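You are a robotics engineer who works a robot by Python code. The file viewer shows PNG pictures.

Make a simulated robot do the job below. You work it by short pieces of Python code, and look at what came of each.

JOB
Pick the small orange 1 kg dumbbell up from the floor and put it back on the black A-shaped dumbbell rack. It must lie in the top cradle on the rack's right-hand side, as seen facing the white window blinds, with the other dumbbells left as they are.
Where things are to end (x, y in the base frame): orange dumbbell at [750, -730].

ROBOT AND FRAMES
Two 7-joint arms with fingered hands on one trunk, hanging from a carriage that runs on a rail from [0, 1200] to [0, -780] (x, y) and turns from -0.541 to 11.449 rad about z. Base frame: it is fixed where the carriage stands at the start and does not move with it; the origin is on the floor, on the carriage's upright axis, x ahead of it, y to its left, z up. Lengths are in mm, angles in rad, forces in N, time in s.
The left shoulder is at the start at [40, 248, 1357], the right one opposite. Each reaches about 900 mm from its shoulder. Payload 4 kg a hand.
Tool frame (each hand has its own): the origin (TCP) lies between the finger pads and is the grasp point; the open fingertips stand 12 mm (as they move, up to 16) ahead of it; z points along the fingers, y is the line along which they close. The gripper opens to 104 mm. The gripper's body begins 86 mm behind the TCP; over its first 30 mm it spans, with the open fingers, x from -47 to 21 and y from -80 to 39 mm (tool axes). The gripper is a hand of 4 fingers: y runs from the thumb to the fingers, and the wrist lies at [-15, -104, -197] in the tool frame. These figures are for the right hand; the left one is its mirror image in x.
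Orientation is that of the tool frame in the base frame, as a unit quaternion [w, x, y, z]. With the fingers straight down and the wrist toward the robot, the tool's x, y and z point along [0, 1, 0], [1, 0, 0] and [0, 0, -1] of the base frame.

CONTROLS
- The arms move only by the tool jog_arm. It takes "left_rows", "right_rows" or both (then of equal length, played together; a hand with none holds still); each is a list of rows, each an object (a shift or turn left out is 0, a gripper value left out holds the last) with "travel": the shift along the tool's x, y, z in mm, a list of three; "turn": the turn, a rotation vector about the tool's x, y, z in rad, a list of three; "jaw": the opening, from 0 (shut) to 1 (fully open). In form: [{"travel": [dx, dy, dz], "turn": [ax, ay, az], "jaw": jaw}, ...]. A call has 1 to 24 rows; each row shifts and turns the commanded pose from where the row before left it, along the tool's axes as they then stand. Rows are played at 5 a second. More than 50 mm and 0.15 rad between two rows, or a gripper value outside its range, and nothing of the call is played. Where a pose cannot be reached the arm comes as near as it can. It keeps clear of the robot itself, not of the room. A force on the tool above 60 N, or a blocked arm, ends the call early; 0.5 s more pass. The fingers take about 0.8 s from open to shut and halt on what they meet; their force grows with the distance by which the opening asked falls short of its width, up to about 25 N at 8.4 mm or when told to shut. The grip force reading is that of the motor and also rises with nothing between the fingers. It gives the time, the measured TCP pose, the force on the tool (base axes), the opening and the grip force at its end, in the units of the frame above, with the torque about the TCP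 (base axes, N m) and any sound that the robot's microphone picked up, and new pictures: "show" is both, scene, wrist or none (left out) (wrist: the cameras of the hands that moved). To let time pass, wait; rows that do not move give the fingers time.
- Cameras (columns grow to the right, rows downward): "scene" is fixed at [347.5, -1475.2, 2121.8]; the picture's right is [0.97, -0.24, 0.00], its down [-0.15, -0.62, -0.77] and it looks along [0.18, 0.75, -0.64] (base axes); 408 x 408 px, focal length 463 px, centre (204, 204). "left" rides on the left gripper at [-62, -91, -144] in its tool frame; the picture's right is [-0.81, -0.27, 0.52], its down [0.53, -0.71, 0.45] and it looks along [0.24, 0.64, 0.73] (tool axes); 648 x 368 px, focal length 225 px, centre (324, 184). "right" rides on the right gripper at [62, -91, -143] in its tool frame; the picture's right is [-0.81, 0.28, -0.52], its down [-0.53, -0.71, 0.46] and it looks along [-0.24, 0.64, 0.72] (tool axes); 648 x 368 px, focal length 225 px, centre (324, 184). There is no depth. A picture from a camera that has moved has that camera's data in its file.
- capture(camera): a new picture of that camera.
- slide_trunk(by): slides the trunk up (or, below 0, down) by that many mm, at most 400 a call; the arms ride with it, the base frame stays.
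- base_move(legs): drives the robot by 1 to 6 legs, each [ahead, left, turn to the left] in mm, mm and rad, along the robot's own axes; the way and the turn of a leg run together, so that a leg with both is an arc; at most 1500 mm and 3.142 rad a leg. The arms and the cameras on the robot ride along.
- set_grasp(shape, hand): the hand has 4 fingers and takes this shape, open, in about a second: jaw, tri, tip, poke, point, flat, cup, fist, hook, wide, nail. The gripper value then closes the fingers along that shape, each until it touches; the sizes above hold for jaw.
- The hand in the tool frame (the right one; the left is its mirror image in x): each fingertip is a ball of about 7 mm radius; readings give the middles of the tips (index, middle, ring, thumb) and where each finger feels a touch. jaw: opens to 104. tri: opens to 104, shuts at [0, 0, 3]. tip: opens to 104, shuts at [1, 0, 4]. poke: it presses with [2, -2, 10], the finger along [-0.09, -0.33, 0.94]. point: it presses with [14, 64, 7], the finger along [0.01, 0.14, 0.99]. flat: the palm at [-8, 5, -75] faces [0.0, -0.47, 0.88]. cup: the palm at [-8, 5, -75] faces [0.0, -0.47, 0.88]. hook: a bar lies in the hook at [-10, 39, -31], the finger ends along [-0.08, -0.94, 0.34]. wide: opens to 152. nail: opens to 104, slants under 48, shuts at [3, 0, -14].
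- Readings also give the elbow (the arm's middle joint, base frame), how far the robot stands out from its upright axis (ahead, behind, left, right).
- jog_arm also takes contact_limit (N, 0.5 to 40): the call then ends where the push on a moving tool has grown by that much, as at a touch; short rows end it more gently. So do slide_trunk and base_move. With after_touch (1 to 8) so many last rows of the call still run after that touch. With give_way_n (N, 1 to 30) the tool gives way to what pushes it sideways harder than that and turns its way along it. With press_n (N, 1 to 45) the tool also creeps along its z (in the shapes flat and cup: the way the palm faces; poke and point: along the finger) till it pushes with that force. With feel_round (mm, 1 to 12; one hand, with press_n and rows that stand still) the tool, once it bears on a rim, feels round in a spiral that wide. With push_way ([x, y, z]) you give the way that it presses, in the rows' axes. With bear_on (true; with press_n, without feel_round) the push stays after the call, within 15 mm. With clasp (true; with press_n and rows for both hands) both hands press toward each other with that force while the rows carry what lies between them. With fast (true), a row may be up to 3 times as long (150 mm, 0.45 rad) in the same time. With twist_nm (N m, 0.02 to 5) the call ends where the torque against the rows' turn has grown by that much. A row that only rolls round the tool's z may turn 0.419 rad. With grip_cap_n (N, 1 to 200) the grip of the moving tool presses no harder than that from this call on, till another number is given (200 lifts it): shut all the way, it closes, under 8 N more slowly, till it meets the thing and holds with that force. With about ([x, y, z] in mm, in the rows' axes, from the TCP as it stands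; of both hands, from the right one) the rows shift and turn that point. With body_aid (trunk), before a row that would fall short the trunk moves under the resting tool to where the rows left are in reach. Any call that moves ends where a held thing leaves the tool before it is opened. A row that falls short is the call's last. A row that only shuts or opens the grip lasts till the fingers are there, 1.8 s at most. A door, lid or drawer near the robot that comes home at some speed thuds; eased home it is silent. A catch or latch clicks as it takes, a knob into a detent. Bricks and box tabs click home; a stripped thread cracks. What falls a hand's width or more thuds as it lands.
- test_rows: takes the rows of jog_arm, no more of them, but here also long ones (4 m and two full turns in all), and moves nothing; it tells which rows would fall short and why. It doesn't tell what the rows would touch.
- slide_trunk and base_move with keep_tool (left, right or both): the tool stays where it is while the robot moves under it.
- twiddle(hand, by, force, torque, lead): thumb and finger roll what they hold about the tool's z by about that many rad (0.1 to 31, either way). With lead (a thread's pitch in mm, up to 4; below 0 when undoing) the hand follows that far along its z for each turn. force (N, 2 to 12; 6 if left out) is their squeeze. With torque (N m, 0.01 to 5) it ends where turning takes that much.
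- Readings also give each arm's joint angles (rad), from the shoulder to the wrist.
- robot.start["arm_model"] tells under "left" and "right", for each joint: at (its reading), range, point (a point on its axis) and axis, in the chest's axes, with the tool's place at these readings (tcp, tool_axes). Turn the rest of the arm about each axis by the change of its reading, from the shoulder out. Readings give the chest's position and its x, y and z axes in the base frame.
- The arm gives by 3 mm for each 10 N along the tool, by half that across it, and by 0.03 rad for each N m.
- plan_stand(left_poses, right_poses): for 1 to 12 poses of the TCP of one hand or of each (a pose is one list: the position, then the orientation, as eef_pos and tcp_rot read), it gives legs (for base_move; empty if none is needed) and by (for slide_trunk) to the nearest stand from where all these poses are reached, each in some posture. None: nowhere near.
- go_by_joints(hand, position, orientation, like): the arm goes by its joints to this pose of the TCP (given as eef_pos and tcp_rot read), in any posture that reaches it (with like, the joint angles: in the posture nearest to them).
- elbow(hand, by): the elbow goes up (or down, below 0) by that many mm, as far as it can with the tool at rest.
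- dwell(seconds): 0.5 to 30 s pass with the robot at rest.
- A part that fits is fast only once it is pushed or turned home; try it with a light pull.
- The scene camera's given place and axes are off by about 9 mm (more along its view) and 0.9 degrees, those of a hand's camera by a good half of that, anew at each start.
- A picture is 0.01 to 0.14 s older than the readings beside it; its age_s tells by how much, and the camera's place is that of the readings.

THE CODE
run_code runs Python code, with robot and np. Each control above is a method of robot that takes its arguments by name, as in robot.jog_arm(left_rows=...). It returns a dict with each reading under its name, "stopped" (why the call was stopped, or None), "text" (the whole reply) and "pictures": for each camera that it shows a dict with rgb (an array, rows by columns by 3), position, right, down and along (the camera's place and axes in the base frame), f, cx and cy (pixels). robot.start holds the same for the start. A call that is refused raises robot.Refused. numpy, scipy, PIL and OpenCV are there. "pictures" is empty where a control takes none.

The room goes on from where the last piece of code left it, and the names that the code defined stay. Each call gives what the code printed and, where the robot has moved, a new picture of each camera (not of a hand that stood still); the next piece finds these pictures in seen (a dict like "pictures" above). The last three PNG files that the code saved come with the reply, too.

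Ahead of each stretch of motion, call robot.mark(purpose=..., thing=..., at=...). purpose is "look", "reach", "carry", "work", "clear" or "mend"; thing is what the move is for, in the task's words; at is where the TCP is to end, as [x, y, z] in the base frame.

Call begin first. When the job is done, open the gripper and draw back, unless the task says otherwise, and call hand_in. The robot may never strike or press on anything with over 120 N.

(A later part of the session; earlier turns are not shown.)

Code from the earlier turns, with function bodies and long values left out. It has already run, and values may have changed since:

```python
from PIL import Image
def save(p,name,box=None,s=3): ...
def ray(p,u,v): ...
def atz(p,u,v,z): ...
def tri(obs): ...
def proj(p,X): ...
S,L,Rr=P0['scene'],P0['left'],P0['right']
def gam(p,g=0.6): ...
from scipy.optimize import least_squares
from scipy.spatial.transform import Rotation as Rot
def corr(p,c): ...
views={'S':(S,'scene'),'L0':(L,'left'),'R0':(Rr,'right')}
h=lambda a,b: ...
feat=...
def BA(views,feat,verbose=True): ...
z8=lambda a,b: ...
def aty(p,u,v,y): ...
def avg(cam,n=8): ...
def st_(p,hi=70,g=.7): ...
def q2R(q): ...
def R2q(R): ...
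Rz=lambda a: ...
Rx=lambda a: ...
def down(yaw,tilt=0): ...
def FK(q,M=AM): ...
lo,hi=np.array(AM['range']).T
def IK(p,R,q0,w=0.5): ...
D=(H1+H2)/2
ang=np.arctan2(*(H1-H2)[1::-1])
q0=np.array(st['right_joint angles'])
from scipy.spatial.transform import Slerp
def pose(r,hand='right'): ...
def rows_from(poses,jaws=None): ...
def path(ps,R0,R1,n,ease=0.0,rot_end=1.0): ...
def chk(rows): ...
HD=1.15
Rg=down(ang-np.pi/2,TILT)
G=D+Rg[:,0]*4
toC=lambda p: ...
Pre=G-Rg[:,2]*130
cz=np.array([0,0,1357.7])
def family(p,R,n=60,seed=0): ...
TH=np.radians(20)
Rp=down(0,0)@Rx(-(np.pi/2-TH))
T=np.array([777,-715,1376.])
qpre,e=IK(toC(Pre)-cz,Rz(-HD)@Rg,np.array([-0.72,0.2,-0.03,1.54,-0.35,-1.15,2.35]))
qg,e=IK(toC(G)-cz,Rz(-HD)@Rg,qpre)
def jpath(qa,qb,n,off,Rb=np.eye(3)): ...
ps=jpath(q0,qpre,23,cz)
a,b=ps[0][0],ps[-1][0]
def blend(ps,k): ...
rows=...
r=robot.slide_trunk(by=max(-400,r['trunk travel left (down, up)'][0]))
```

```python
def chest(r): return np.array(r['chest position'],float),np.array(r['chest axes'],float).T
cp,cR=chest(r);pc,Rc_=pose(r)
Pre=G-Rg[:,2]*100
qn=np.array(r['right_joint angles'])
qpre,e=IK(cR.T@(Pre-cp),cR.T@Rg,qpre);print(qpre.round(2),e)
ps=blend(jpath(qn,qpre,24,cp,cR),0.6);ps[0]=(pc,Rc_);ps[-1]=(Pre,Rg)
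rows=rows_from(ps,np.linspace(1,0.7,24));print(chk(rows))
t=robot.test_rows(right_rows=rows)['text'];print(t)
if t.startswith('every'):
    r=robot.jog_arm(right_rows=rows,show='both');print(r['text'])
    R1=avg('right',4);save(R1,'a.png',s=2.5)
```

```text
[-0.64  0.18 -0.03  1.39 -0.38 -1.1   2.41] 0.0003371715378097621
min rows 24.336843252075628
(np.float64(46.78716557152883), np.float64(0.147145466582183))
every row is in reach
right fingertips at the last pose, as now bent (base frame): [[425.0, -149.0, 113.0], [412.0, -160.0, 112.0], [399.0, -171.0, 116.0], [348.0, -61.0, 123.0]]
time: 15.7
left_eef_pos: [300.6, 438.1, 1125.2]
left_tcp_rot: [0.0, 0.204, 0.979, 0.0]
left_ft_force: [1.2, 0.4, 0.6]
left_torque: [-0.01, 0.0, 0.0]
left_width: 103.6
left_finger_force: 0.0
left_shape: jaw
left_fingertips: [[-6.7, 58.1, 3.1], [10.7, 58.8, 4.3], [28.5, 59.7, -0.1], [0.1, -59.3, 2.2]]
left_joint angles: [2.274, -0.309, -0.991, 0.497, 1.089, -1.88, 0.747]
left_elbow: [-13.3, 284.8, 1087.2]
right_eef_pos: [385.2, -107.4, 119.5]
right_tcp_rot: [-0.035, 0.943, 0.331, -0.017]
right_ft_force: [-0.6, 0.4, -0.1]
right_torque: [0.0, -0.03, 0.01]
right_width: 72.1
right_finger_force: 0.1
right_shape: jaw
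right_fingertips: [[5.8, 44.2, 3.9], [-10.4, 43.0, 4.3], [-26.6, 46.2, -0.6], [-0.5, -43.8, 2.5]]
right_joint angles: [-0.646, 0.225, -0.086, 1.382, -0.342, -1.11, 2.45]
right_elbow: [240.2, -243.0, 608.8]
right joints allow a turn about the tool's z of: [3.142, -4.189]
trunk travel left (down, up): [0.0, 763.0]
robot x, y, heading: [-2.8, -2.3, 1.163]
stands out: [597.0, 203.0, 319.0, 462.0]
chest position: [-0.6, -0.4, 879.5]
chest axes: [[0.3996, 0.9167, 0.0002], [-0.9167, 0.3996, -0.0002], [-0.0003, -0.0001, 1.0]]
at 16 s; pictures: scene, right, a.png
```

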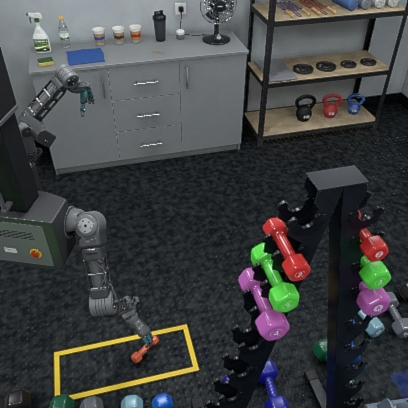

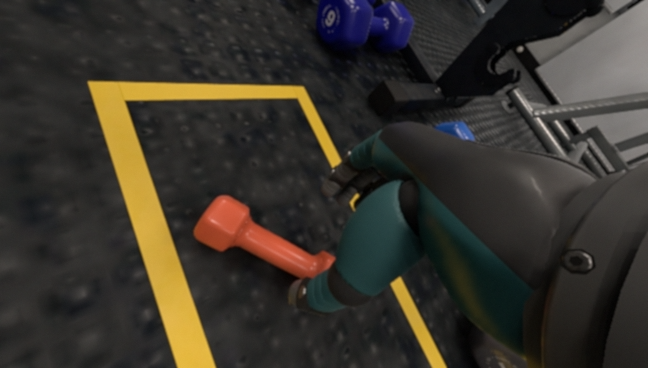

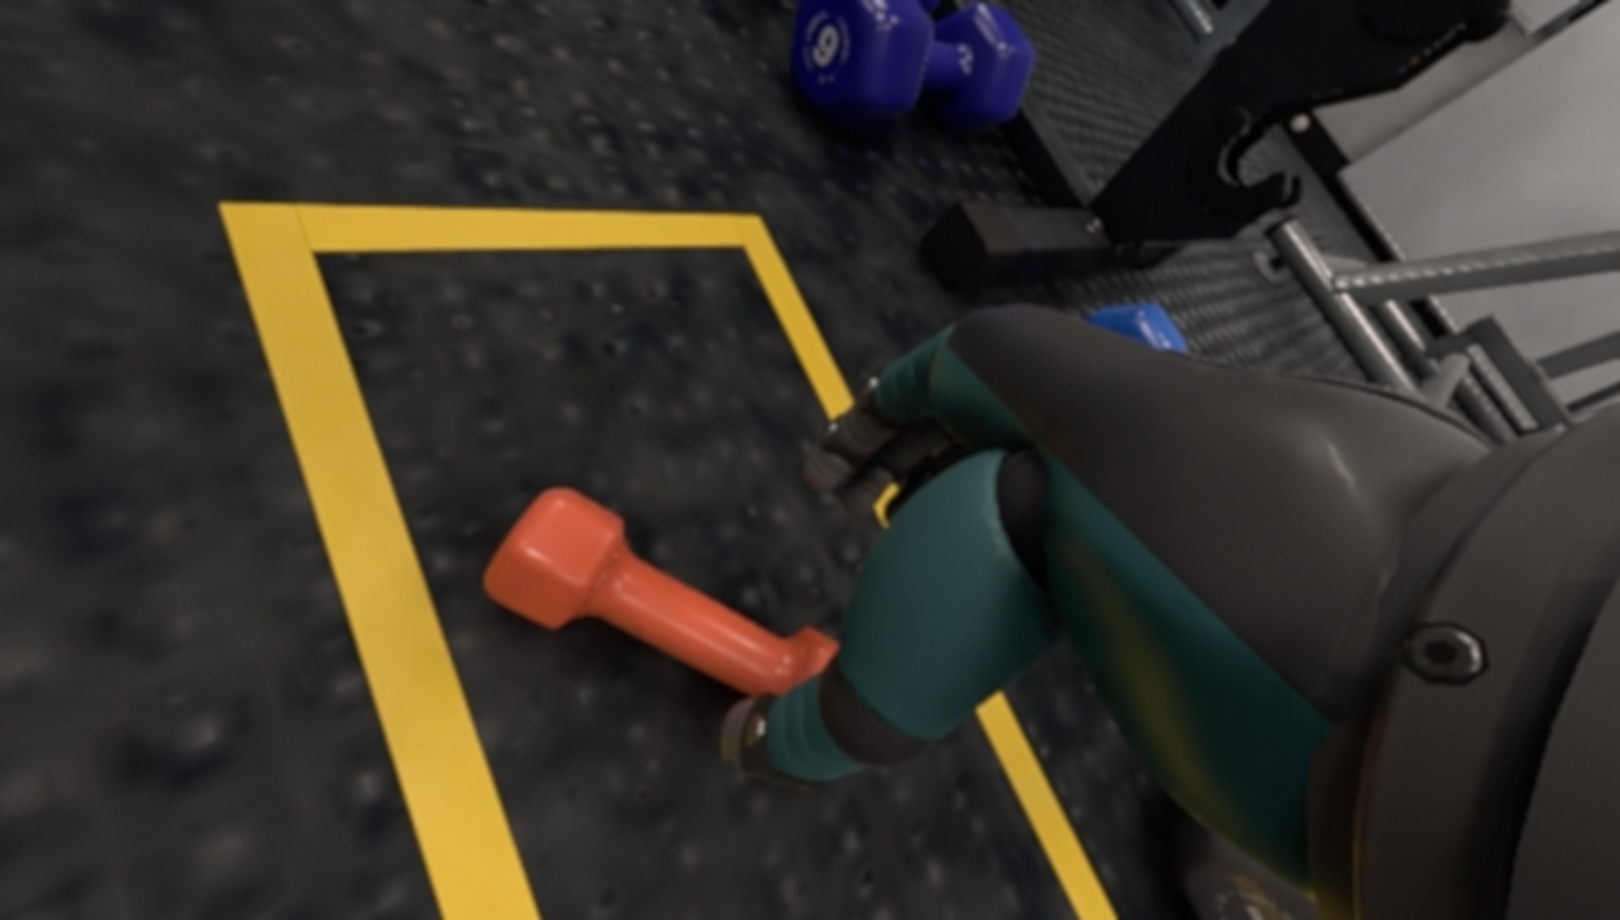

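```python
import cv2
from PIL import ImageDraw
views['R1']=(R1,'right')
feat['tapeA'][0]['R1']=h(218,201);feat['tapeB'][0]['R1']=h(760,214)
feat['h1'][0]['R1']=h(554,557)
C,X=BA(views,feat)
R1c=corr(R1,C['right'])
def projN(p,X):
    r=X-p['position'];z=r@p['along'];return np.c_[p['cx']+p['f']*(r@p['right'])/z,p['cy']+p['f']*(r@p['down'])/z]
def db_parts(c,ax,up,hl=44,L=84,rh=14,af=44,roll=0):
    s=np.cross(up,ax);s/=np.linalg.norm(s);u=np.cross(ax,s)
    ring=lambda t,r,n,ph=0:np.array([c+ax*t+r*(np.cos(a+ph)*s+np.sin(a+ph)*u) for a in np.arange(n)*2*np.pi/n])
    Rc=af/2/np.cos(np.pi/6)
    parts=[np.r_[ring(-hl,rh,24),ring(hl,rh,24)]]
    for sg in (1,-1): parts.append(np.r_[ring(sg*hl,Rc*.8,6,roll),ring(sg*(hl+4),Rc*.97,6,roll),ring(sg*(L-4),Rc*.97,6,roll),ring(sg*L,Rc*.8,6,roll)])
    return parts
def overlay(p,parts,name,box,s,g=0.8,lines=[]):
    im=Image.fromarray(gam(p,g)['rgb'].astype(np.uint8)).crop(box);im=im.resize((im.width*s,im.height*s),Image.BICUBIC);d=ImageDraw.Draw(im)
    for P in parts:
        uv=(projN(p,P)-box[:2])*s;hh=cv2.convexHull(uv.astype(np.float32))[:,0]
        d.line([tuple(a) for a in hh]+[tuple(hh[0])],fill=(0,255,255),width=1)
    for P in lines:
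        uv=(projN(p,np.array(P))-box[:2])*s;d.line([tuple(a) for a in uv],fill=(255,255,0),width=1)
    im.save(name)
ax=np.array([np.cos(ang),np.sin(ang),0])
overlay(R1c,db_parts(D,ax,[0,0,1]),'a.png',(180,180,360,310),8)
```

```text
cost 8.010510262563932
scene [0.1 4.3 0.6] [-0.63  0.3  -0.05]
left [ 0.4 -0.5 -1.1] [0.27 0.07 0.06]
right [ 0.2 -0.   1.6] [ 0.15  0.17 -0.24]
tapeA [629.5   5.6   0.9] [2.9 2.7 1.4] {'S': [0.1, 0.1], 'L0': [0.1, -0.2], 'R0': [-0.3, 0.3], 'R1': [-0.0, -0.1]}
tapeB [ 631.  -279.     1.3] [3.  3.2 1.4] {'S': [-0.1, -0.1], 'L0': [-0.0, -0.5], 'R0': [0.0, -0.0], 'R1': [-0.1, 0.2]}
h1 [435.1 -63.2  15.7] [2.5 2.7 5.2] {'S': [-0.3, -0.2], 'L0': [-0.2, 0.0], 'R0': [0.4, -0.3], 'R1': [0.0, 0.1]}
h2 [ 335.3 -142.3   16.3] [ 3.1  4.1 10.3] {'S': [-0.1, -0.0], 'L0': [-0.1, 0.1], 'R0': [0.2, 0.0]}
mat [1541.6 -532.5    4.1] [6.5 6.1 1.5] {'S': [1.0, -0.4], 'L0': [0.7, 0.2], 'R0': [-1.5, 0.8]}
foot [1145.  -439.8   61.1] [ 9.4  7.2 17.9] {'S': [0.5, -0.3], 'L0': [0.3, 1.3], 'R0': [0.6, -0.1]}
lb [1590.2 -282.    41.6] [11.5  7.4 16.1] {'S': [0.1, -0.1], 'L0': [0.0, 0.0], 'R0': [-0.1, 0.2]}
grey [1764.1 -148.1   46.4] [14.1  8.7 17.9] {'S': [-0.5, 0.5], 'L0': [-0.5, -0.2], 'R0': [0.5, -0.4]}
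mag [ 699.4 -637.9 1077.3] [4.4 4.5 6.2] {'S': [0.9, -0.1], 'L0': [0.8, 0.4], 'R0': [-0.7, -0.8]}
green [ 723.9 -643.2 1180.2] [4.4 4.5 5.4] {'S': [0.0, 0.4], 'L0': [0.4, 0.1], 'R0': [-0.3, -0.9]}
red [ 749.1 -650.7 1280.1] [4.5 5.  5. ] {'S': [-0.5, 0.4], 'L0': [-0.3, -0.4]}
top++ [ 918.5 -683.  1475.8] [4.9 3.9 3.2] {'S': [-0.2, 0.5], 'R0': [0.1, -0.5]}
at 16 s; pictures: a.png
```

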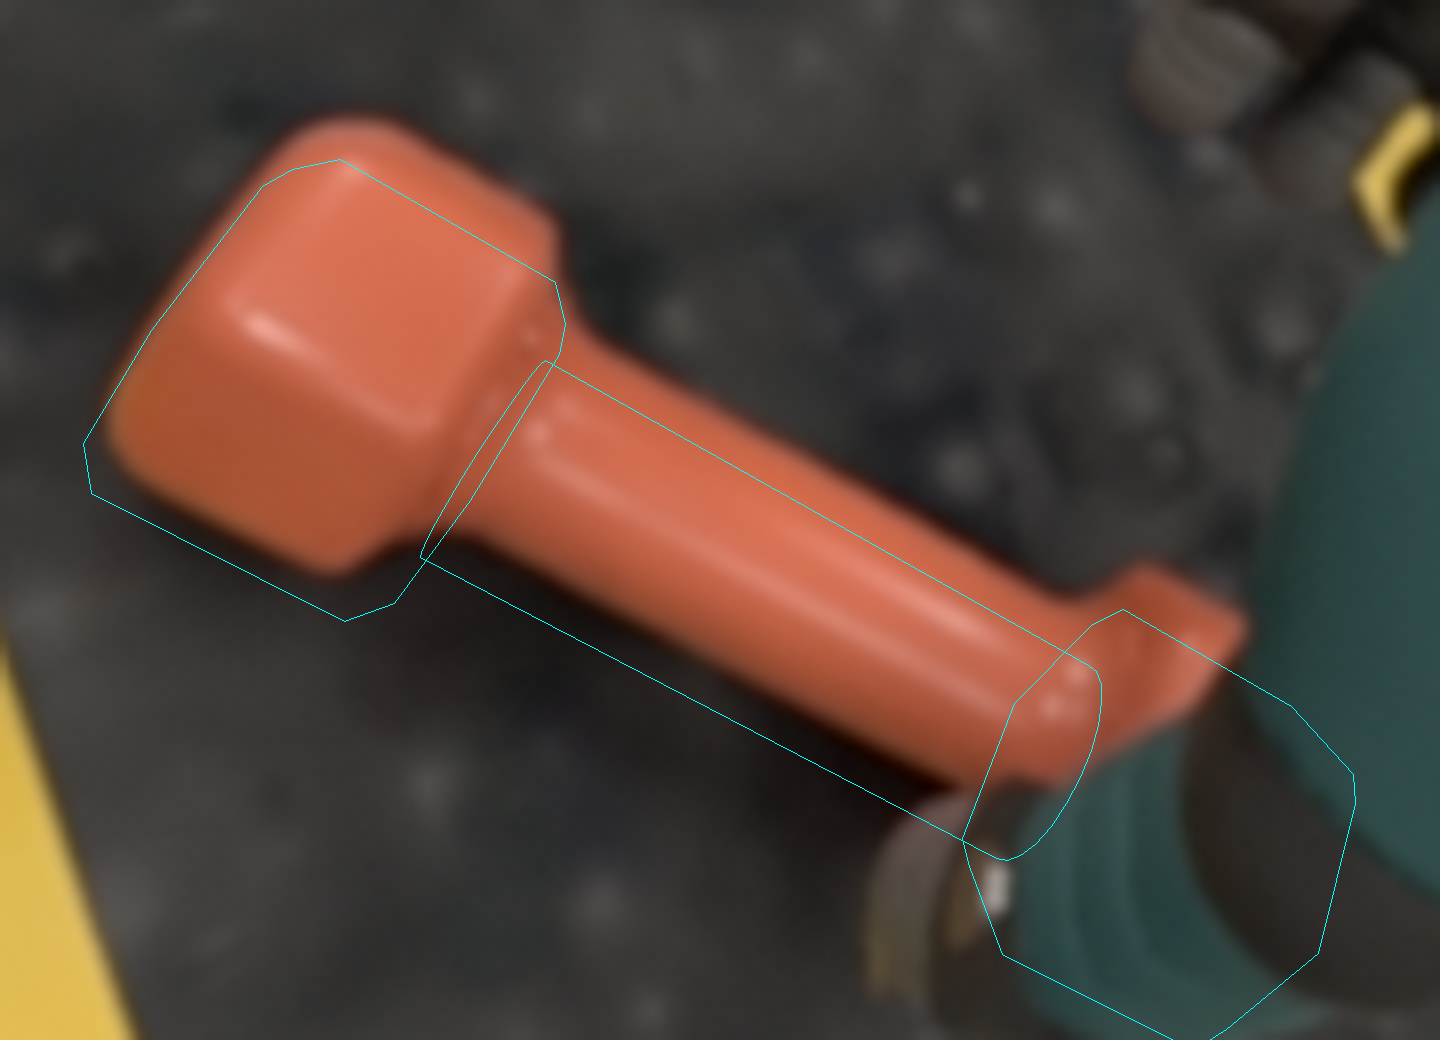

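```python
def hull_sd(hh,pt): return -cv2.pointPolygonTest(hh,(float(pt[0]),float(pt[1])),True)
def sd_poly(H,pt):
    a=H;b=np.roll(H,-1,0);e=b-a;t=np.clip(((pt-a)*e).sum(1)/np.maximum((e*e).sum(1),1e-9),0,1)
    d=np.linalg.norm(a+e*t[:,None]-pt,axis=1).min();cr=e[:,0]*(pt-a)[:,1]-e[:,1]*(pt-a)[:,0]
    return -d if (np.all(cr>=0) or np.all(cr<=0)) else d
from scipy.spatial import ConvexHull
def hulls(p,parts):
    out=[]
    for P in parts:
        uv=projN(p,P);out.append(uv[ConvexHull(uv).vertices])
    return out
z8r=lambda a,b:np.array([180+a/8,180+b/8])
pts={0:[(650,368),(800,452),(1000,568),(520,560),(700,657),(900,764)],
     1:[(160,305),(240,185),(420,130),(520,190),(160,492),(290,562),(385,545),(560,255)],
     2:[(1180,572),(1230,602),(1112,575)]}
def rs(x):
    c=np.array([x[0],x[1],x[6]/2]);a=np.array([np.cos(x[2]),np.sin(x[2]),0])
    Hs=hulls(R1c,db_parts(c,a,[0,0,1],x[3],x[4],x[5],x[6]))
    return [sd_poly(Hs[k],z8r(*uv)) for k in pts for uv in pts[k]]
s=least_squares(rs,[383,-104,ang,44,84,14,44],diff_step=1e-4);print(s.x.round(2),np.round(s.fun,1))
dbp=s.x;D2=np.array([dbp[0],dbp[1],dbp[6]/2]);ax2=np.array([np.cos(dbp[2]),np.sin(dbp[2]),0])
overlay(R1c,db_parts(D2,ax2,[0,0,1],*dbp[3:]),'a.png',(180,180,360,310),6)
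overlay(corr(L,C['left']),db_parts(D2,ax2,[0,0,1],*dbp[3:]),'b.png',(452,316,510,364),12)
pc,Rc_=pose(r);print(Rc_.T@(D2-pc),Rc_.T@ax2)
# fingertips check
tips=np.array(r['right_fingertips'])@Rc_.T+pc
circ=lambda c,rad:np.array([c+rad*np.array(v)/np.linalg.norm(v) for v in np.random.default_rng(0).normal(size=(300,3))])
overlay(R1c,[circ(t,7) for t in tips],'c.png',(270,140,400,330),6)
```

```text
[ 384.2  -103.39    0.67   46.47   82.52   14.39   49.  ] [-0.4 -0.2 -0.4  0.1  0.3  0.4 -0.5  0.5  0.2  0.  -0.6 -0.2  0.3 -0.4
  0.6  0.5 -0. ]
[ 2.57356987  3.58864408 94.98501729] [ 0.99994562  0.00474998 -0.00928362]
at 16 s; pictures: a.png, b.png, c.png
```

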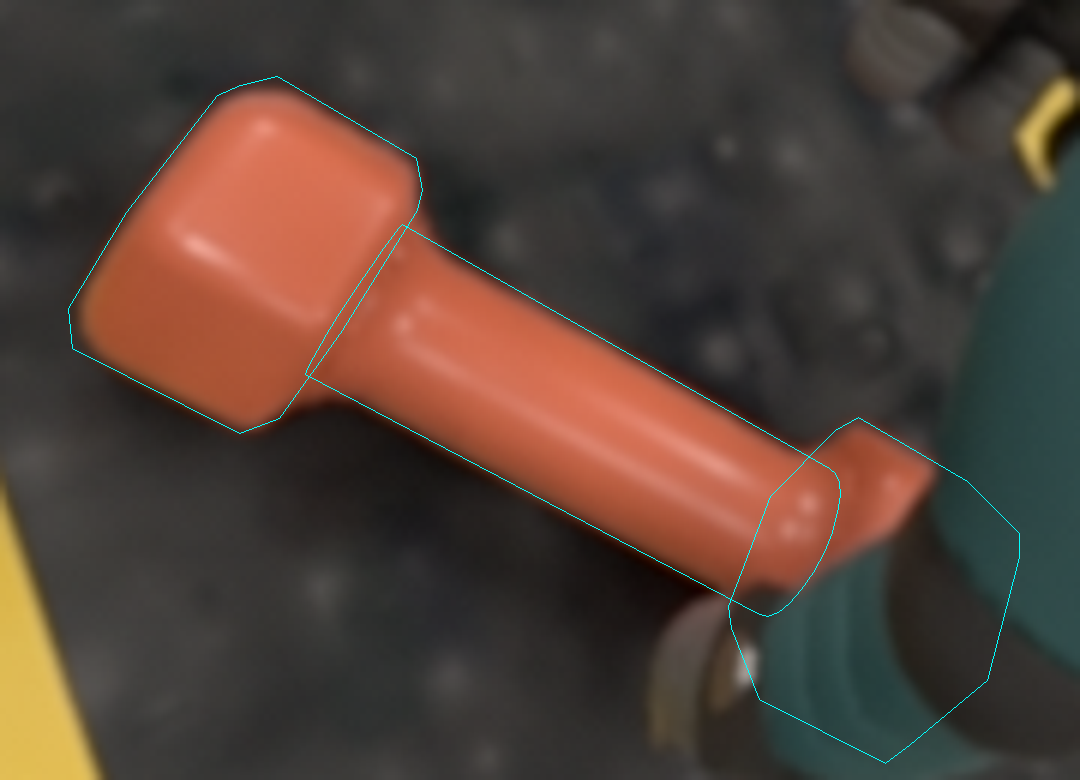

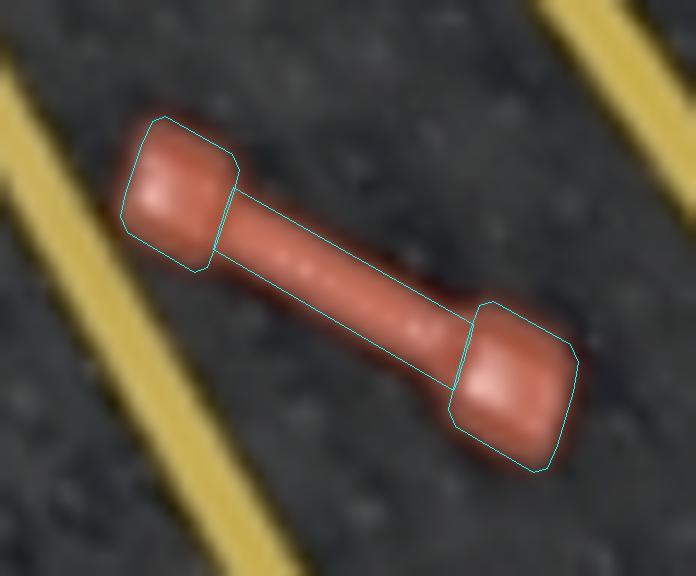

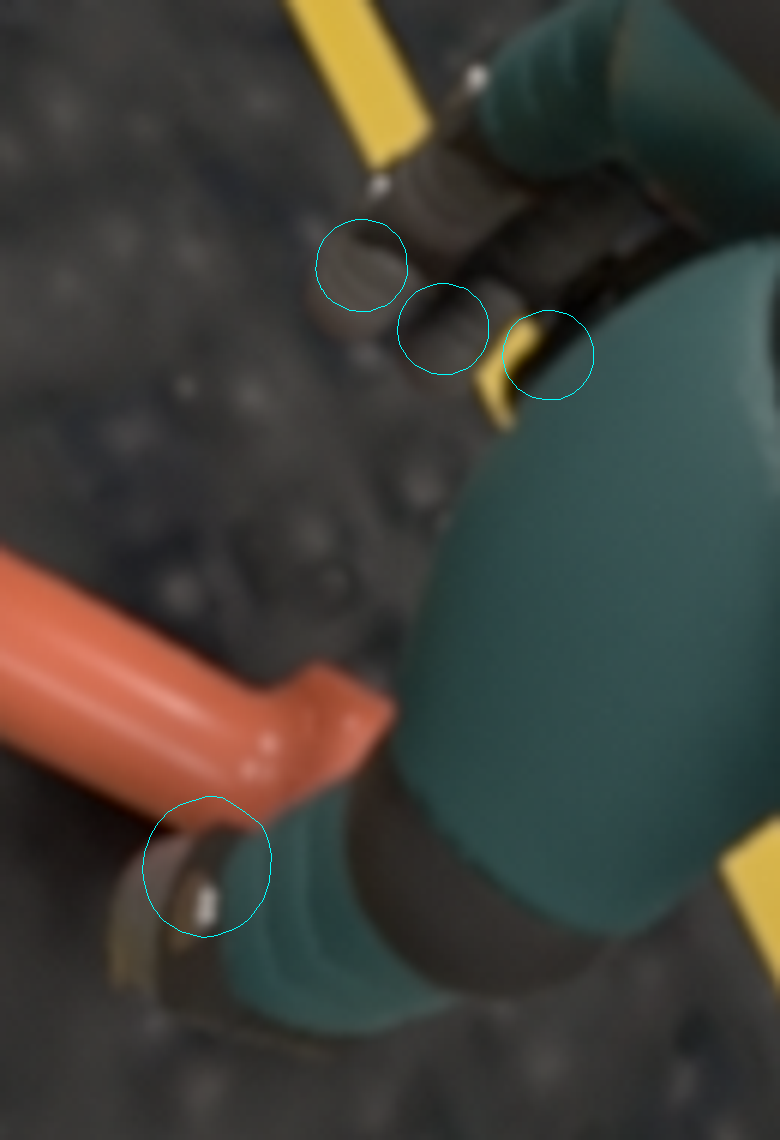

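```python
tr=Rc_.T@(D2-pc)-np.array([-4,0,-2.5]);G2=pc+Rc_@tr;print(tr,G2)
fr=[0.3,0.3,0.22,0.12,0.06];jw=[0.68,0.66,0.63,0.6,0.56]
rows=[{'travel':(tr*f).tolist(),'jaw':j} for f,j in zip(fr,jw)]
t=robot.test_rows(right_rows=rows)['text'];print(t)
if t.startswith('every'):
    robot.mark(purpose='reach',thing='orange dumbbell',at=G2.round().tolist())
    r=robot.jog_arm(right_rows=rows+[{'jaw':0.0}],show='both')
    print('\n'.join(l for l in r['text'].split('\n') if not l.startswith('left')))
    R2=avg('right',4);save(R2,'a.png',s=2.5)
```

```text
[ 6.57356987  3.58864408 97.48501729] [ 387.18254958 -100.74745086   21.9744553 ]
every row is in reach
right fingertips at the last pose, as now bent (base frame): [[419.0, -130.0, 16.0], [405.0, -140.0, 16.0], [394.0, -152.0, 20.0], [359.0, -66.0, 24.0]]
time: 19.4
right_eef_pos: [387.1, -100.3, 23.0]
right_tcp_rot: [-0.035, 0.943, 0.332, -0.017]
right_ft_force: [1.5, -1.1, 0.4]
right_torque: [-0.02, -0.04, 0.1]
right_width: 23.7
right_finger_force: 25.3
right_shape: jaw
right_fingertips: [[6.0, 22.5, 3.5], [-11.6, 22.7, 3.6], [-27.1, 24.3, 0.1], [0.4, -12.1, 2.5]]
right_touch: [[6.0, 18.8, 2.7], [-11.1, 19.3, 3.0], [-27.4, 18.4, -0.7], [0.5, -6.9, 1.0]]
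right_joint angles: [-0.281, 0.147, -0.127, 0.695, -0.48, -0.812, 2.602]
right_elbow: [260.6, -135.1, 557.5]
right joints allow a turn about the tool's z of: [0.873, -1.047]
trunk travel left (down, up): [0.0, 763.0]
robot x, y, heading: [-2.7, -2.3, 1.164]
stands out: [597.0, 94.0, 319.0, 449.0]
chest position: [-0.6, -0.7, 879.4]
chest axes: [[0.3995, 0.9167, 0.0], [-0.9167, 0.3995, -0.0003], [-0.0003, 0.0001, 1.0]]
at 19 s; pictures: scene, right, a.png
```

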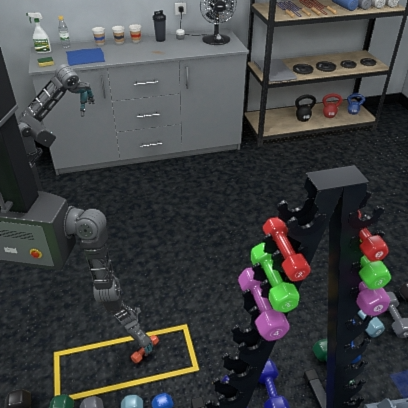

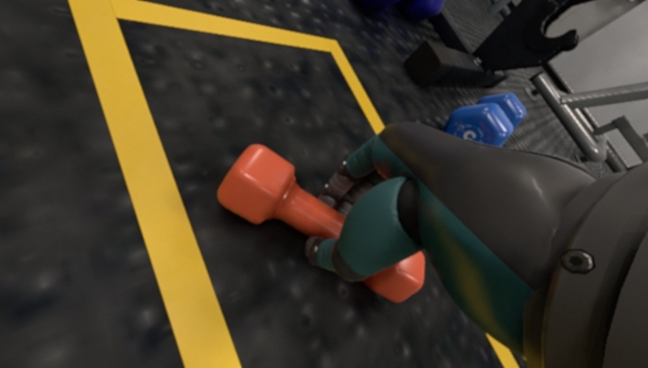

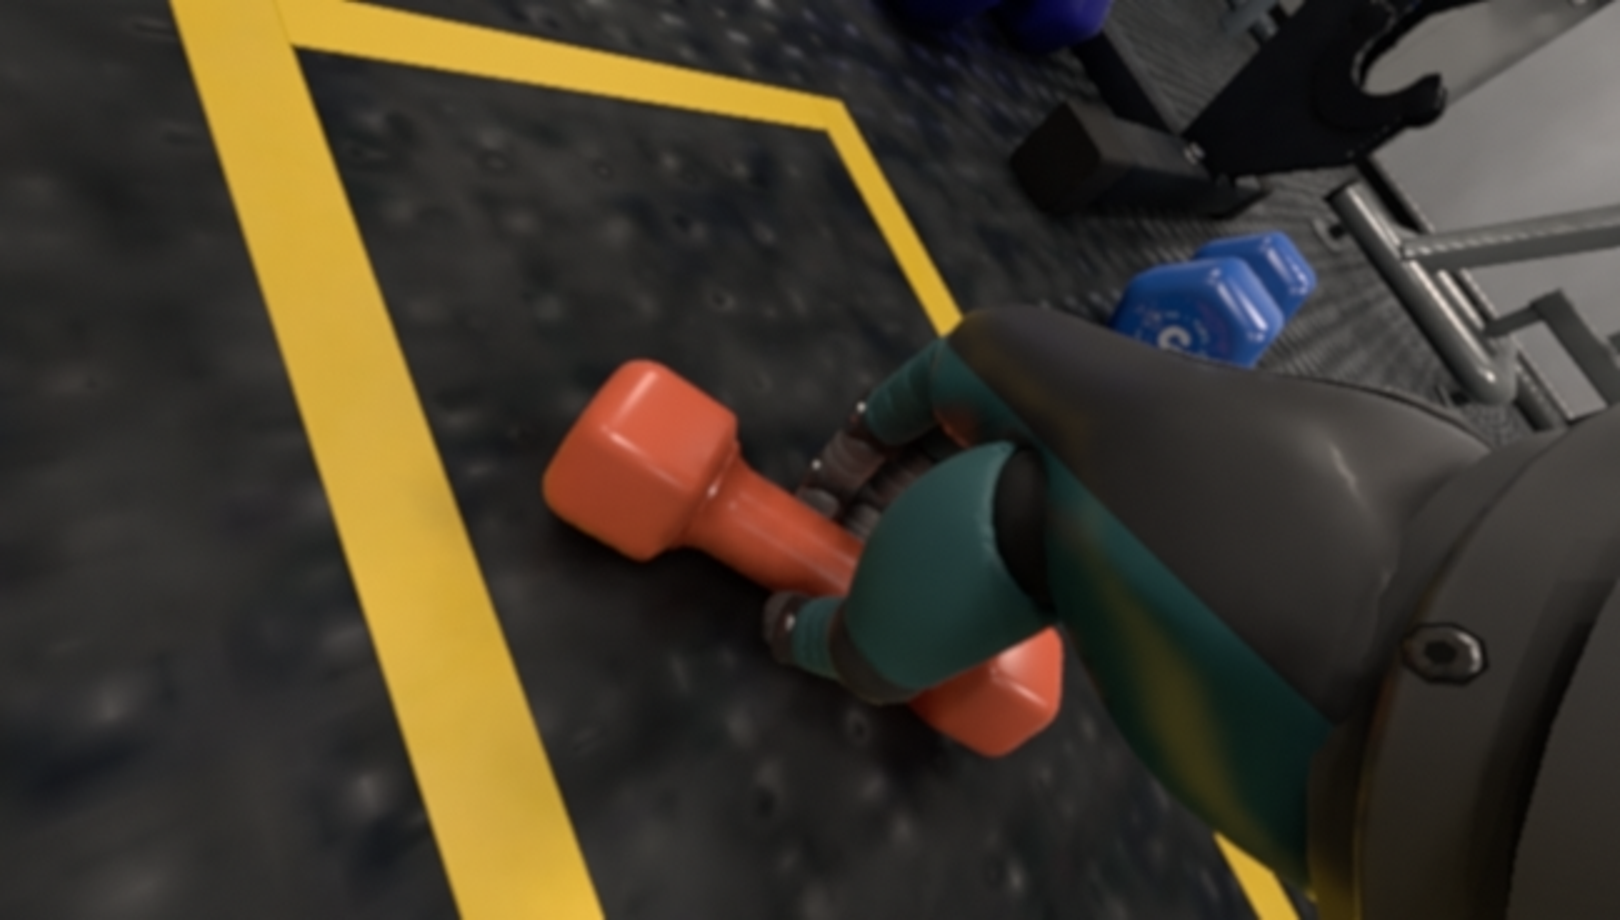

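```python
def show(r): print('\n'.join(l for l in r['text'].split('\n') if not l.startswith('left')))
pc,Rc_=pose(r)
up=Rc_.T@np.array([0,0,1.])
robot.mark(purpose='carry',thing='orange dumbbell',at=(pc+[0,0,110]).round().tolist())
r=robot.jog_arm(right_rows=[{'travel':(up*d).tolist()} for d in [8,18,28,32,24]],show='both');show(r)
R3=avg('right',4);save(R3,'a.png',s=2.5)
```

```text
time: 21.5
right_eef_pos: [388.7, -102.5, 138.7]
right_tcp_rot: [-0.036, 0.944, 0.328, -0.016]
right_ft_force: [0.2, 0.8, -0.1]
right_torque: [-0.01, 0.02, 0.01]
right_width: 3.4
right_finger_force: 0.1
right_shape: jaw
right_fingertips: [[5.5, 14.7, 3.3], [-10.9, 13.7, 3.9], [-28.1, 15.5, 0.2], [0.8, -6.0, 3.7]]
right_joint angles: [-0.675, 0.232, -0.073, 1.473, -0.325, -1.168, 2.426]
right_elbow: [241.9, -252.9, 612.6]
right joints allow a turn about the tool's z of: [3.142, -4.189]
trunk travel left (down, up): [-2.0, 761.0]
robot x, y, heading: [-2.7, -2.3, 1.163]
stands out: [597.0, 212.0, 319.0, 444.0]
chest position: [-0.7, -0.8, 880.0]
chest axes: [[0.3996, 0.9167, -0.0001], [-0.9167, 0.3996, -0.0002], [-0.0002, 0.0001, 1.0]]
heard: thud
stopped in row 5 (right hand): the held thing left the tool; the commanded pose is now the measured one
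at 21 s; pictures: scene, right, a.png
```

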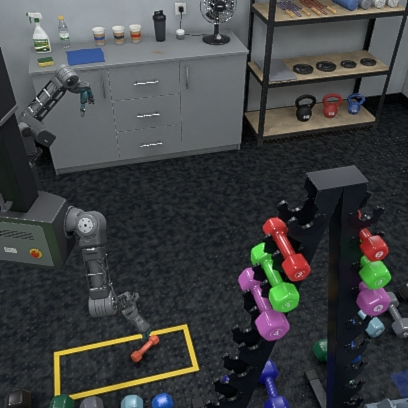

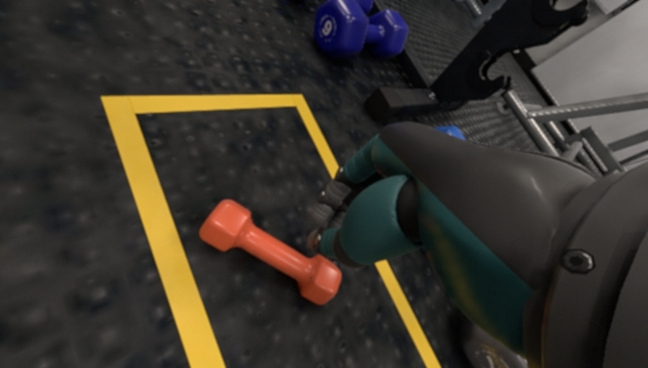

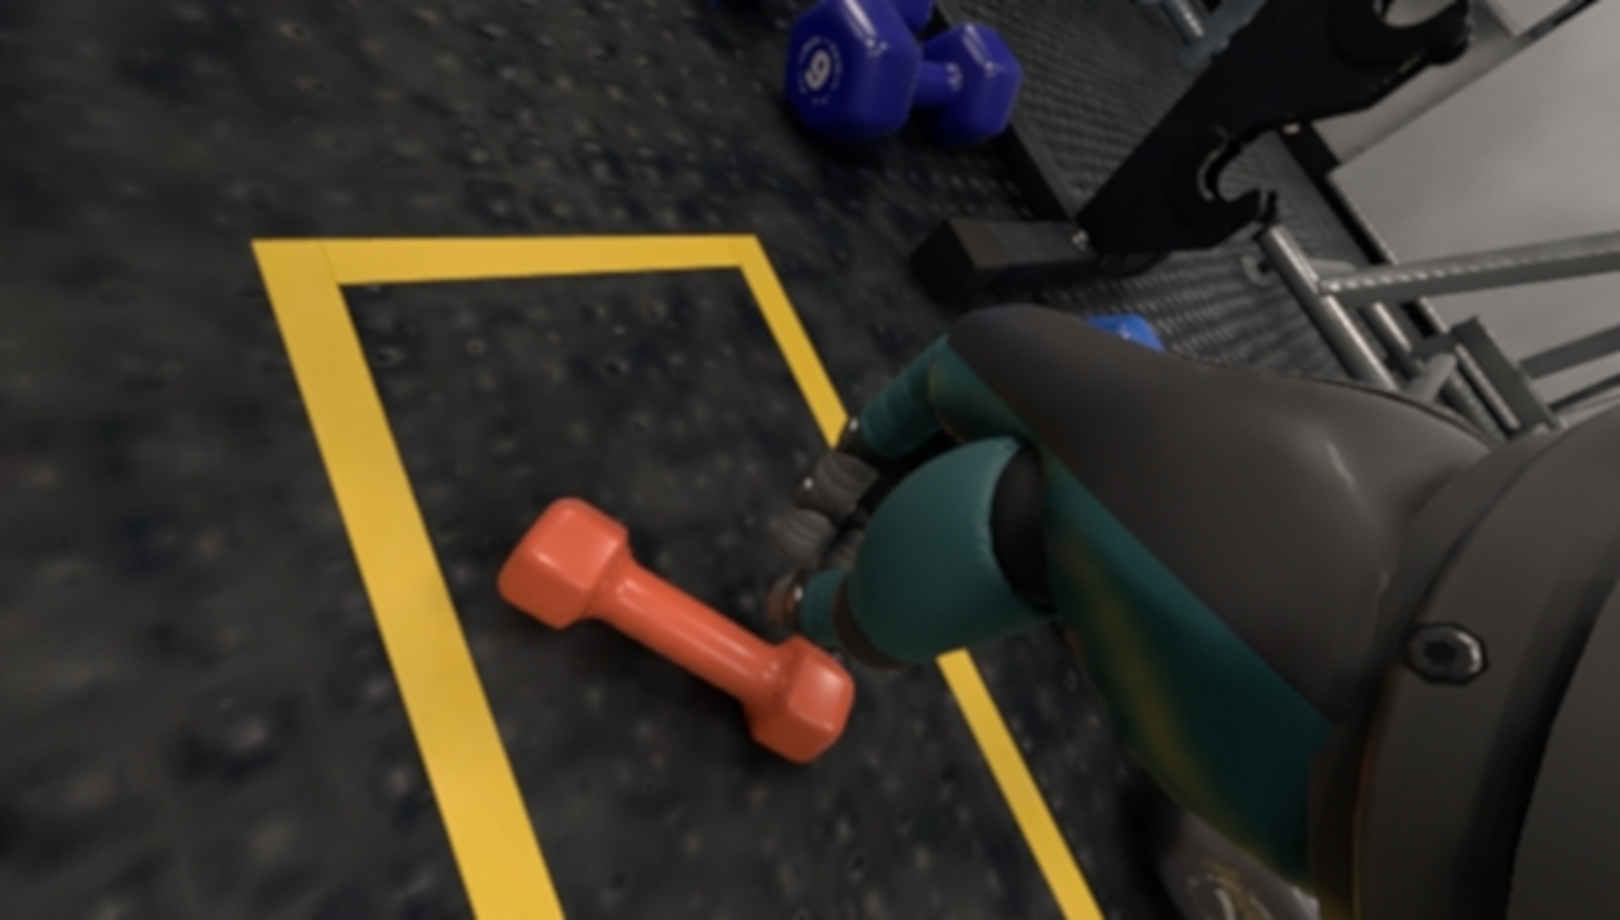

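```python
views['R2']=(R2,'right');views['R3']=(R3,'right')
feat['tapeA'][0]['R3']=h(250,239);feat['tapeB'][0]['R3']=h(755,234);feat['tapeB'][0]['R2']=h(844,100)
C,X=BA(views,feat,False);print(C)
def orange(p):
    a=np.array(p['rgb'],float);R_,G_,B_=a[...,0],a[...,1],a[...,2]
    return a,(R_-G_)
from scipy import ndimage as ndi
def edge_pts(p,box,thr=42):
    a,sc=orange(p);x0,y0,x1,y1=box
    m=((a[...,0]>1.45*a[...,1])&(a[...,1]<2.6*a[...,2])&(sc>thr))|((sc>thr)&(a[...,0]>190)&(a[...,2]>110))
    s=4;big=cv2.resize(sc[y0:y1,x0:x1].astype(np.float32),None,fx=s,fy=s,interpolation=cv2.INTER_CUBIC)
    mm=cv2.resize(ndi.binary_dilation(m,iterations=2)[y0:y1,x0:x1].astype(np.uint8),None,fx=s,fy=s,interpolation=cv2.INTER_NEAREST)
    b=ndi.binary_fill_holes((big>thr)&(mm>0)).astype(np.uint8)
    cs,_=cv2.findContours(b,cv2.RETR_EXTERNAL,cv2.CHAIN_APPROX_NONE)
    P=np.concatenate([c[:,0] for c in cs if len(c)>60])[::12]
    return (P+.5)/s+[x0,y0]
def sil_res(p,parts,E):
    Hs=hulls(p,parts);return np.array([min(sd_poly(H,e) for H in Hs) for e in E])
R3c=corr(R3,C['right']);E3=edge_pts(R3,(185,185,355,315))
def mk(x): return db_parts(np.array([x[0],x[1],x[6]/2]),np.array([np.cos(x[2]),np.sin(x[2]),0]),[0,0,1],*x[3:7])
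s=least_squares(lambda x:sil_res(R3c,mk(x),E3),dbp+[0,-3,0,0,0,0,0],diff_step=1e-4,loss='soft_l1',f_scale=.5);db3=s.x;print(db3.round(2),np.abs(s.fun).mean())
overlay(R3c,mk(db3),'a.png',(185,185,355,315),6)
R2c=corr(R2,C['right']);E2=edge_pts(R2,(205,135,435,310))
s=least_squares(lambda x:sil_res(R2c,mk(np.r_[x,db3[3:]]),E2),dbp[:3],diff_step=1e-4,loss='cauchy',f_scale=1);db2=np.r_[s.x,db3[3:]];print(db2.round(2))
overlay(R2c,mk(db2),'b.png',(205,135,435,310),5)
pg=np.array([387.1,-100.3,23.0]);Rgm=q2R([-0.035,0.943,0.332,-0.017])
print('in tool at grasp',Rgm.T@(np.r_[db2[:2],db2[6]/2]-pg))
```

```text
{'scene': array([ 1.45072024e-01,  4.35257973e+00,  6.58167649e-01, -1.11486689e-02,
        5.43676403e-03, -8.61818511e-04]), 'left': array([ 0.46185365, -0.54068932, -0.83648523,  0.00494358,  0.00130168,
        0.00090452]), 'right': array([ 4.65928771e-02, -3.75823676e-01,  2.42835207e+00,  2.30646239e-03,
        3.33157101e-03, -4.42523014e-03])}
[ 386.01 -101.91    0.63   46.67   82.61   14.15   47.45] 0.3196668294312951
[ 384.   -104.78    0.68   46.67   82.61   14.15   47.45]
in tool at grasp [-5.22640978  1.48990307 -0.79611901]
at 21 s; pictures: a.png, b.png
```

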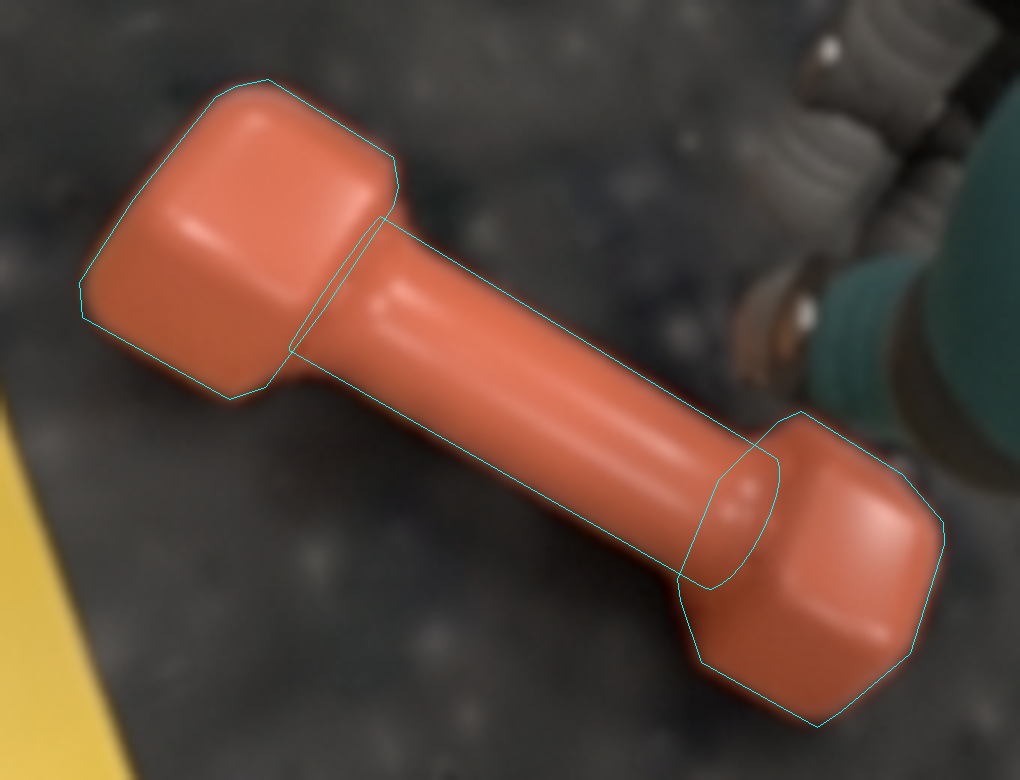

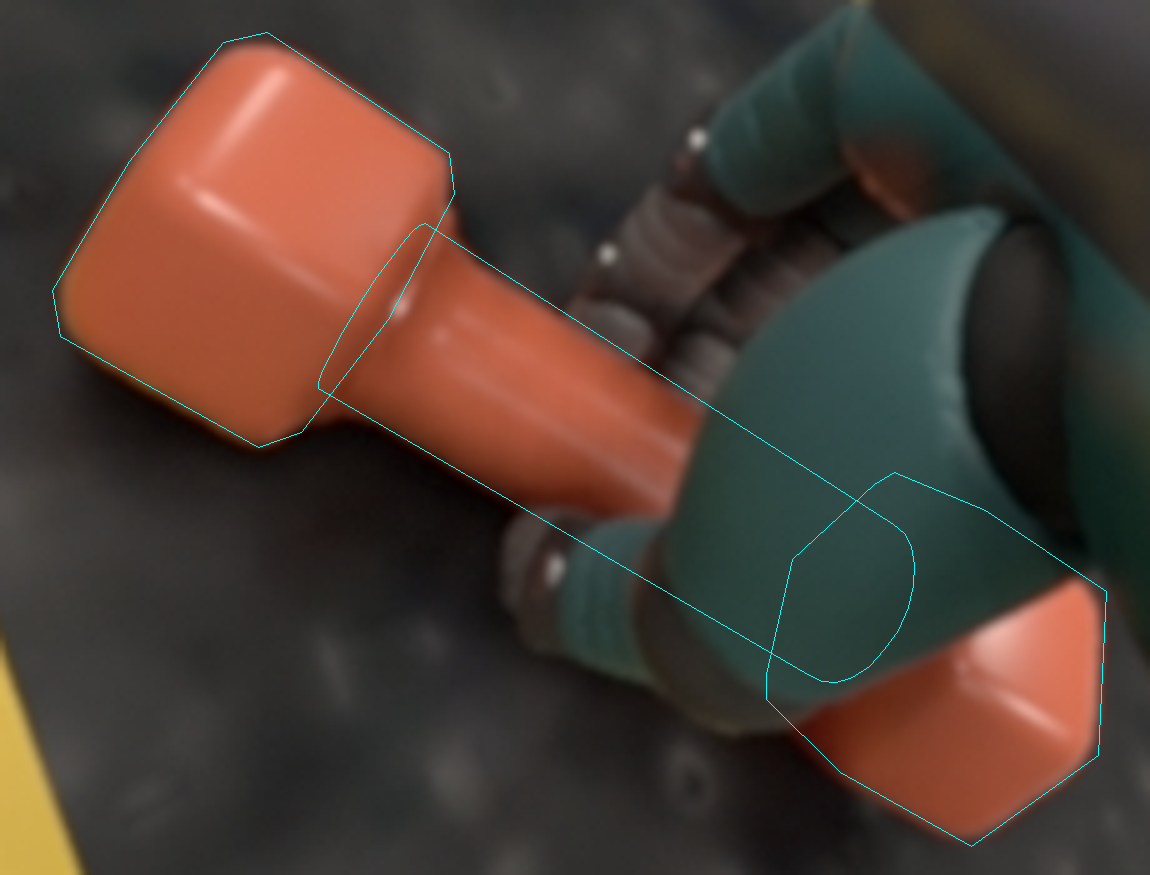

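```python
pc,Rc_=pose(r)
Rg2=down(db3[2]-np.pi/2,0.06)
D3=np.r_[db3[:2],23.7]+Rg2[:,1]*4.5*[1,1,0]
G3=D3+Rg2[:,0]*4+Rg2[:,2]*10.2;print(G3)
sl=Slerp([0,1],Rot.from_matrix([Rc_,Rg2]))
fr=[0,0.1,0.27,0.5,0.72,0.88,0.96,1.0];jw=[0.55,0.55,0.55,0.55,0.55,0.55,0.52]
ps=[(pc+(G3-pc)*f,sl(min(1,f/0.7)).as_matrix()) for f in fr]
rows=rows_from(ps,jw)
t=robot.test_rows(right_rows=rows)['text'];print(t)
if t.startswith('every'):
    robot.mark(purpose='mend',thing='orange dumbbell',at=G3.round().tolist())
    r=robot.jog_arm(right_rows=rows,show='both');show(r)
    R4=avg('right',4);save(R4,'a.png',box=(180,100,460,340),s=4)
```

```text
[ 391.531076   -102.67164084   13.51835449]
every row is in reach
right fingertips at the last pose, as now bent (base frame): [[403.0, -108.0, 8.0], [389.0, -118.0, 8.0], [376.0, -129.0, 12.0], [386.0, -96.0, 10.0]]
time: 23.6
right_eef_pos: [390.1, -100.3, 14.4]
right_tcp_rot: [-0.027, 0.95, 0.309, -0.009]
right_ft_force: [0.0, 0.6, 1.0]
right_torque: [-0.01, -0.07, -0.02]
right_width: 55.2
right_finger_force: 0.1
right_shape: jaw
right_fingertips: [[6.0, 33.4, 3.1], [-10.8, 34.1, 4.8], [-28.3, 34.9, -0.4], [0.4, -34.4, 3.4]]
right_touch: [[9.6, 36.8, 11.9], -, -, -]
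right_joint angles: [-0.194, 0.131, -0.12, 0.543, -0.511, -0.78, 2.672]
right_elbow: [265.5, -107.3, 559.0]
right joints allow a turn about the tool's z of: [0.524, -0.873]
trunk travel left (down, up): [-2.0, 761.0]
robot x, y, heading: [-2.7, -2.3, 1.163]
stands out: [597.0, 94.0, 319.0, 456.0]
chest position: [-0.9, -0.5, 880.0]
chest axes: [[0.3996, 0.9167, 0.0001], [-0.9167, 0.3996, 0.0], [0.0, -0.0001, 1.0]]
at 24 s; pictures: scene, right, a.png
```

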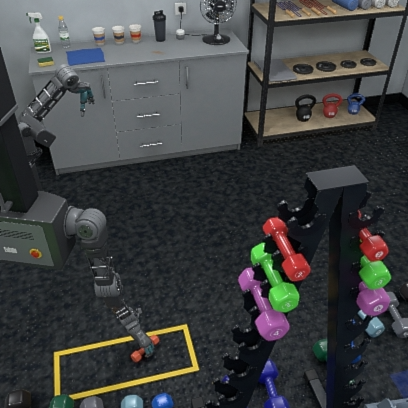

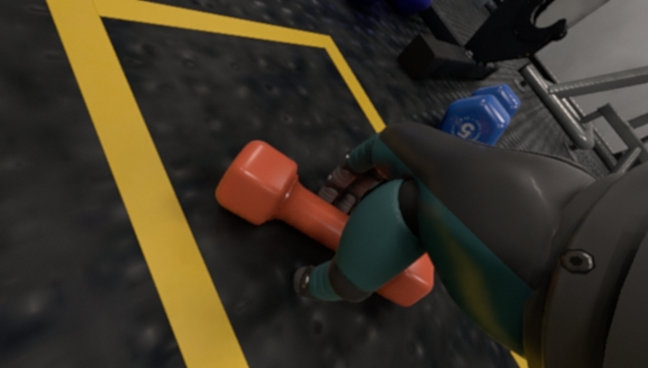

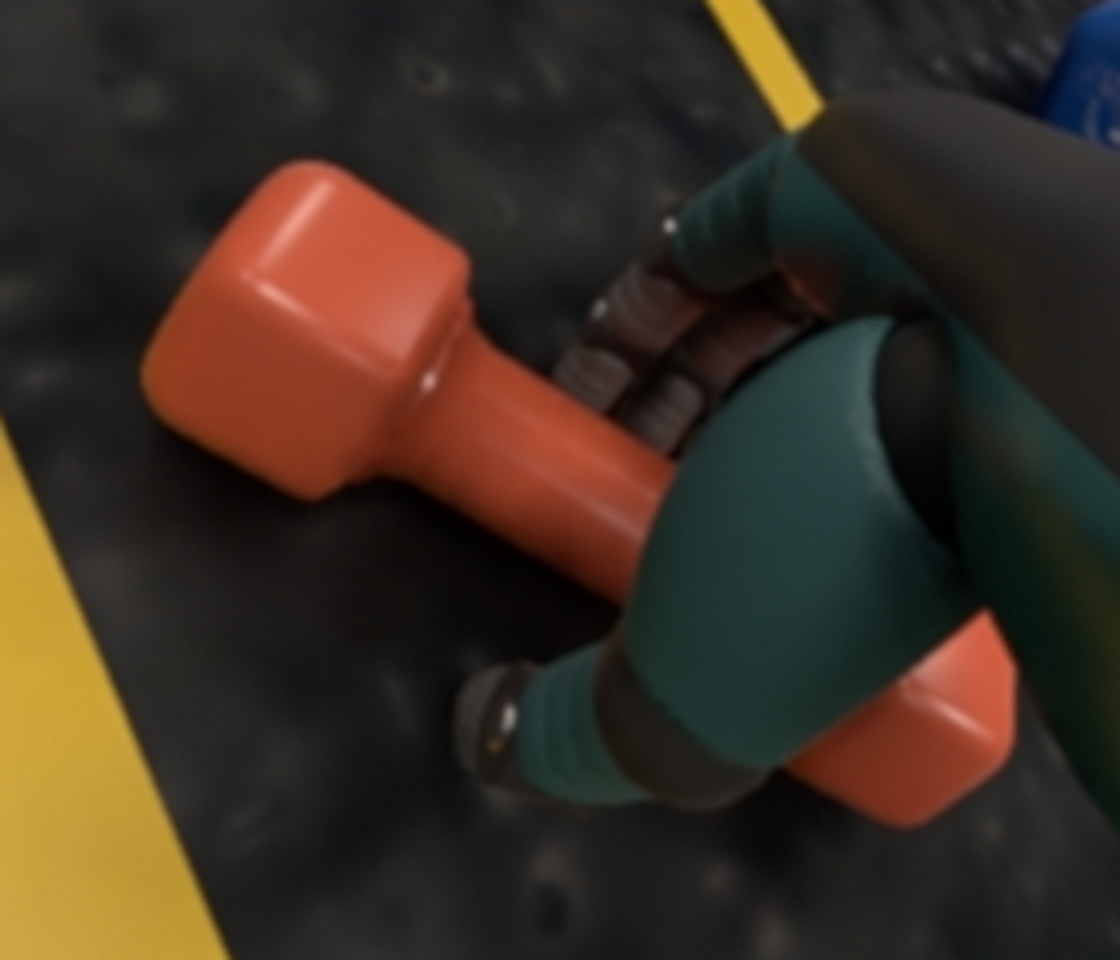

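```python
r=robot.jog_arm(right_rows=[{'jaw':0.0}],show='wrist');show(r)
R5=avg('right',4);save(R5,'a.png',box=(180,100,460,340),s=4)
```

```text
time: 26.9
right_eef_pos: [392.2, -99.5, 13.7]
right_tcp_rot: [-0.029, 0.95, 0.309, -0.009]
right_ft_force: [-0.3, 0.1, -4.1]
right_mean force: [0.14, -0.28, -0.47]
right_torque: [0.05, -0.02, 0.02]
right_width: 11.2
right_finger_force: 24.9
right_shape: jaw
right_fingertips: [[7.7, 11.4, 4.4], [-11.2, 12.6, 2.5], [-27.9, 15.8, -0.1], [1.1, -12.3, 1.9]]
right_touch: [[8.7, 13.3, -4.3], [-10.9, 9.1, -1.3], [-26.8, 11.5, -3.5], [1.3, -10.3, -6.9]]
right_joint angles: [-0.18, 0.133, -0.119, 0.524, -0.51, -0.77, 2.67]
right_elbow: [271.3, -103.2, 558.9]
right joints allow a turn about the tool's z of: [0.524, -0.873]
trunk travel left (down, up): [-2.0, 761.0]
robot x, y, heading: [-2.7, -2.3, 1.164]
stands out: [597.0, 94.0, 319.0, 446.0]
chest position: [-1.2, -0.2, 879.9]
chest axes: [[0.3995, 0.9167, 0.0001], [-0.9167, 0.3995, 0.0003], [0.0002, -0.0002, 1.0]]
at 27 s; pictures: scene, right, a.png
```

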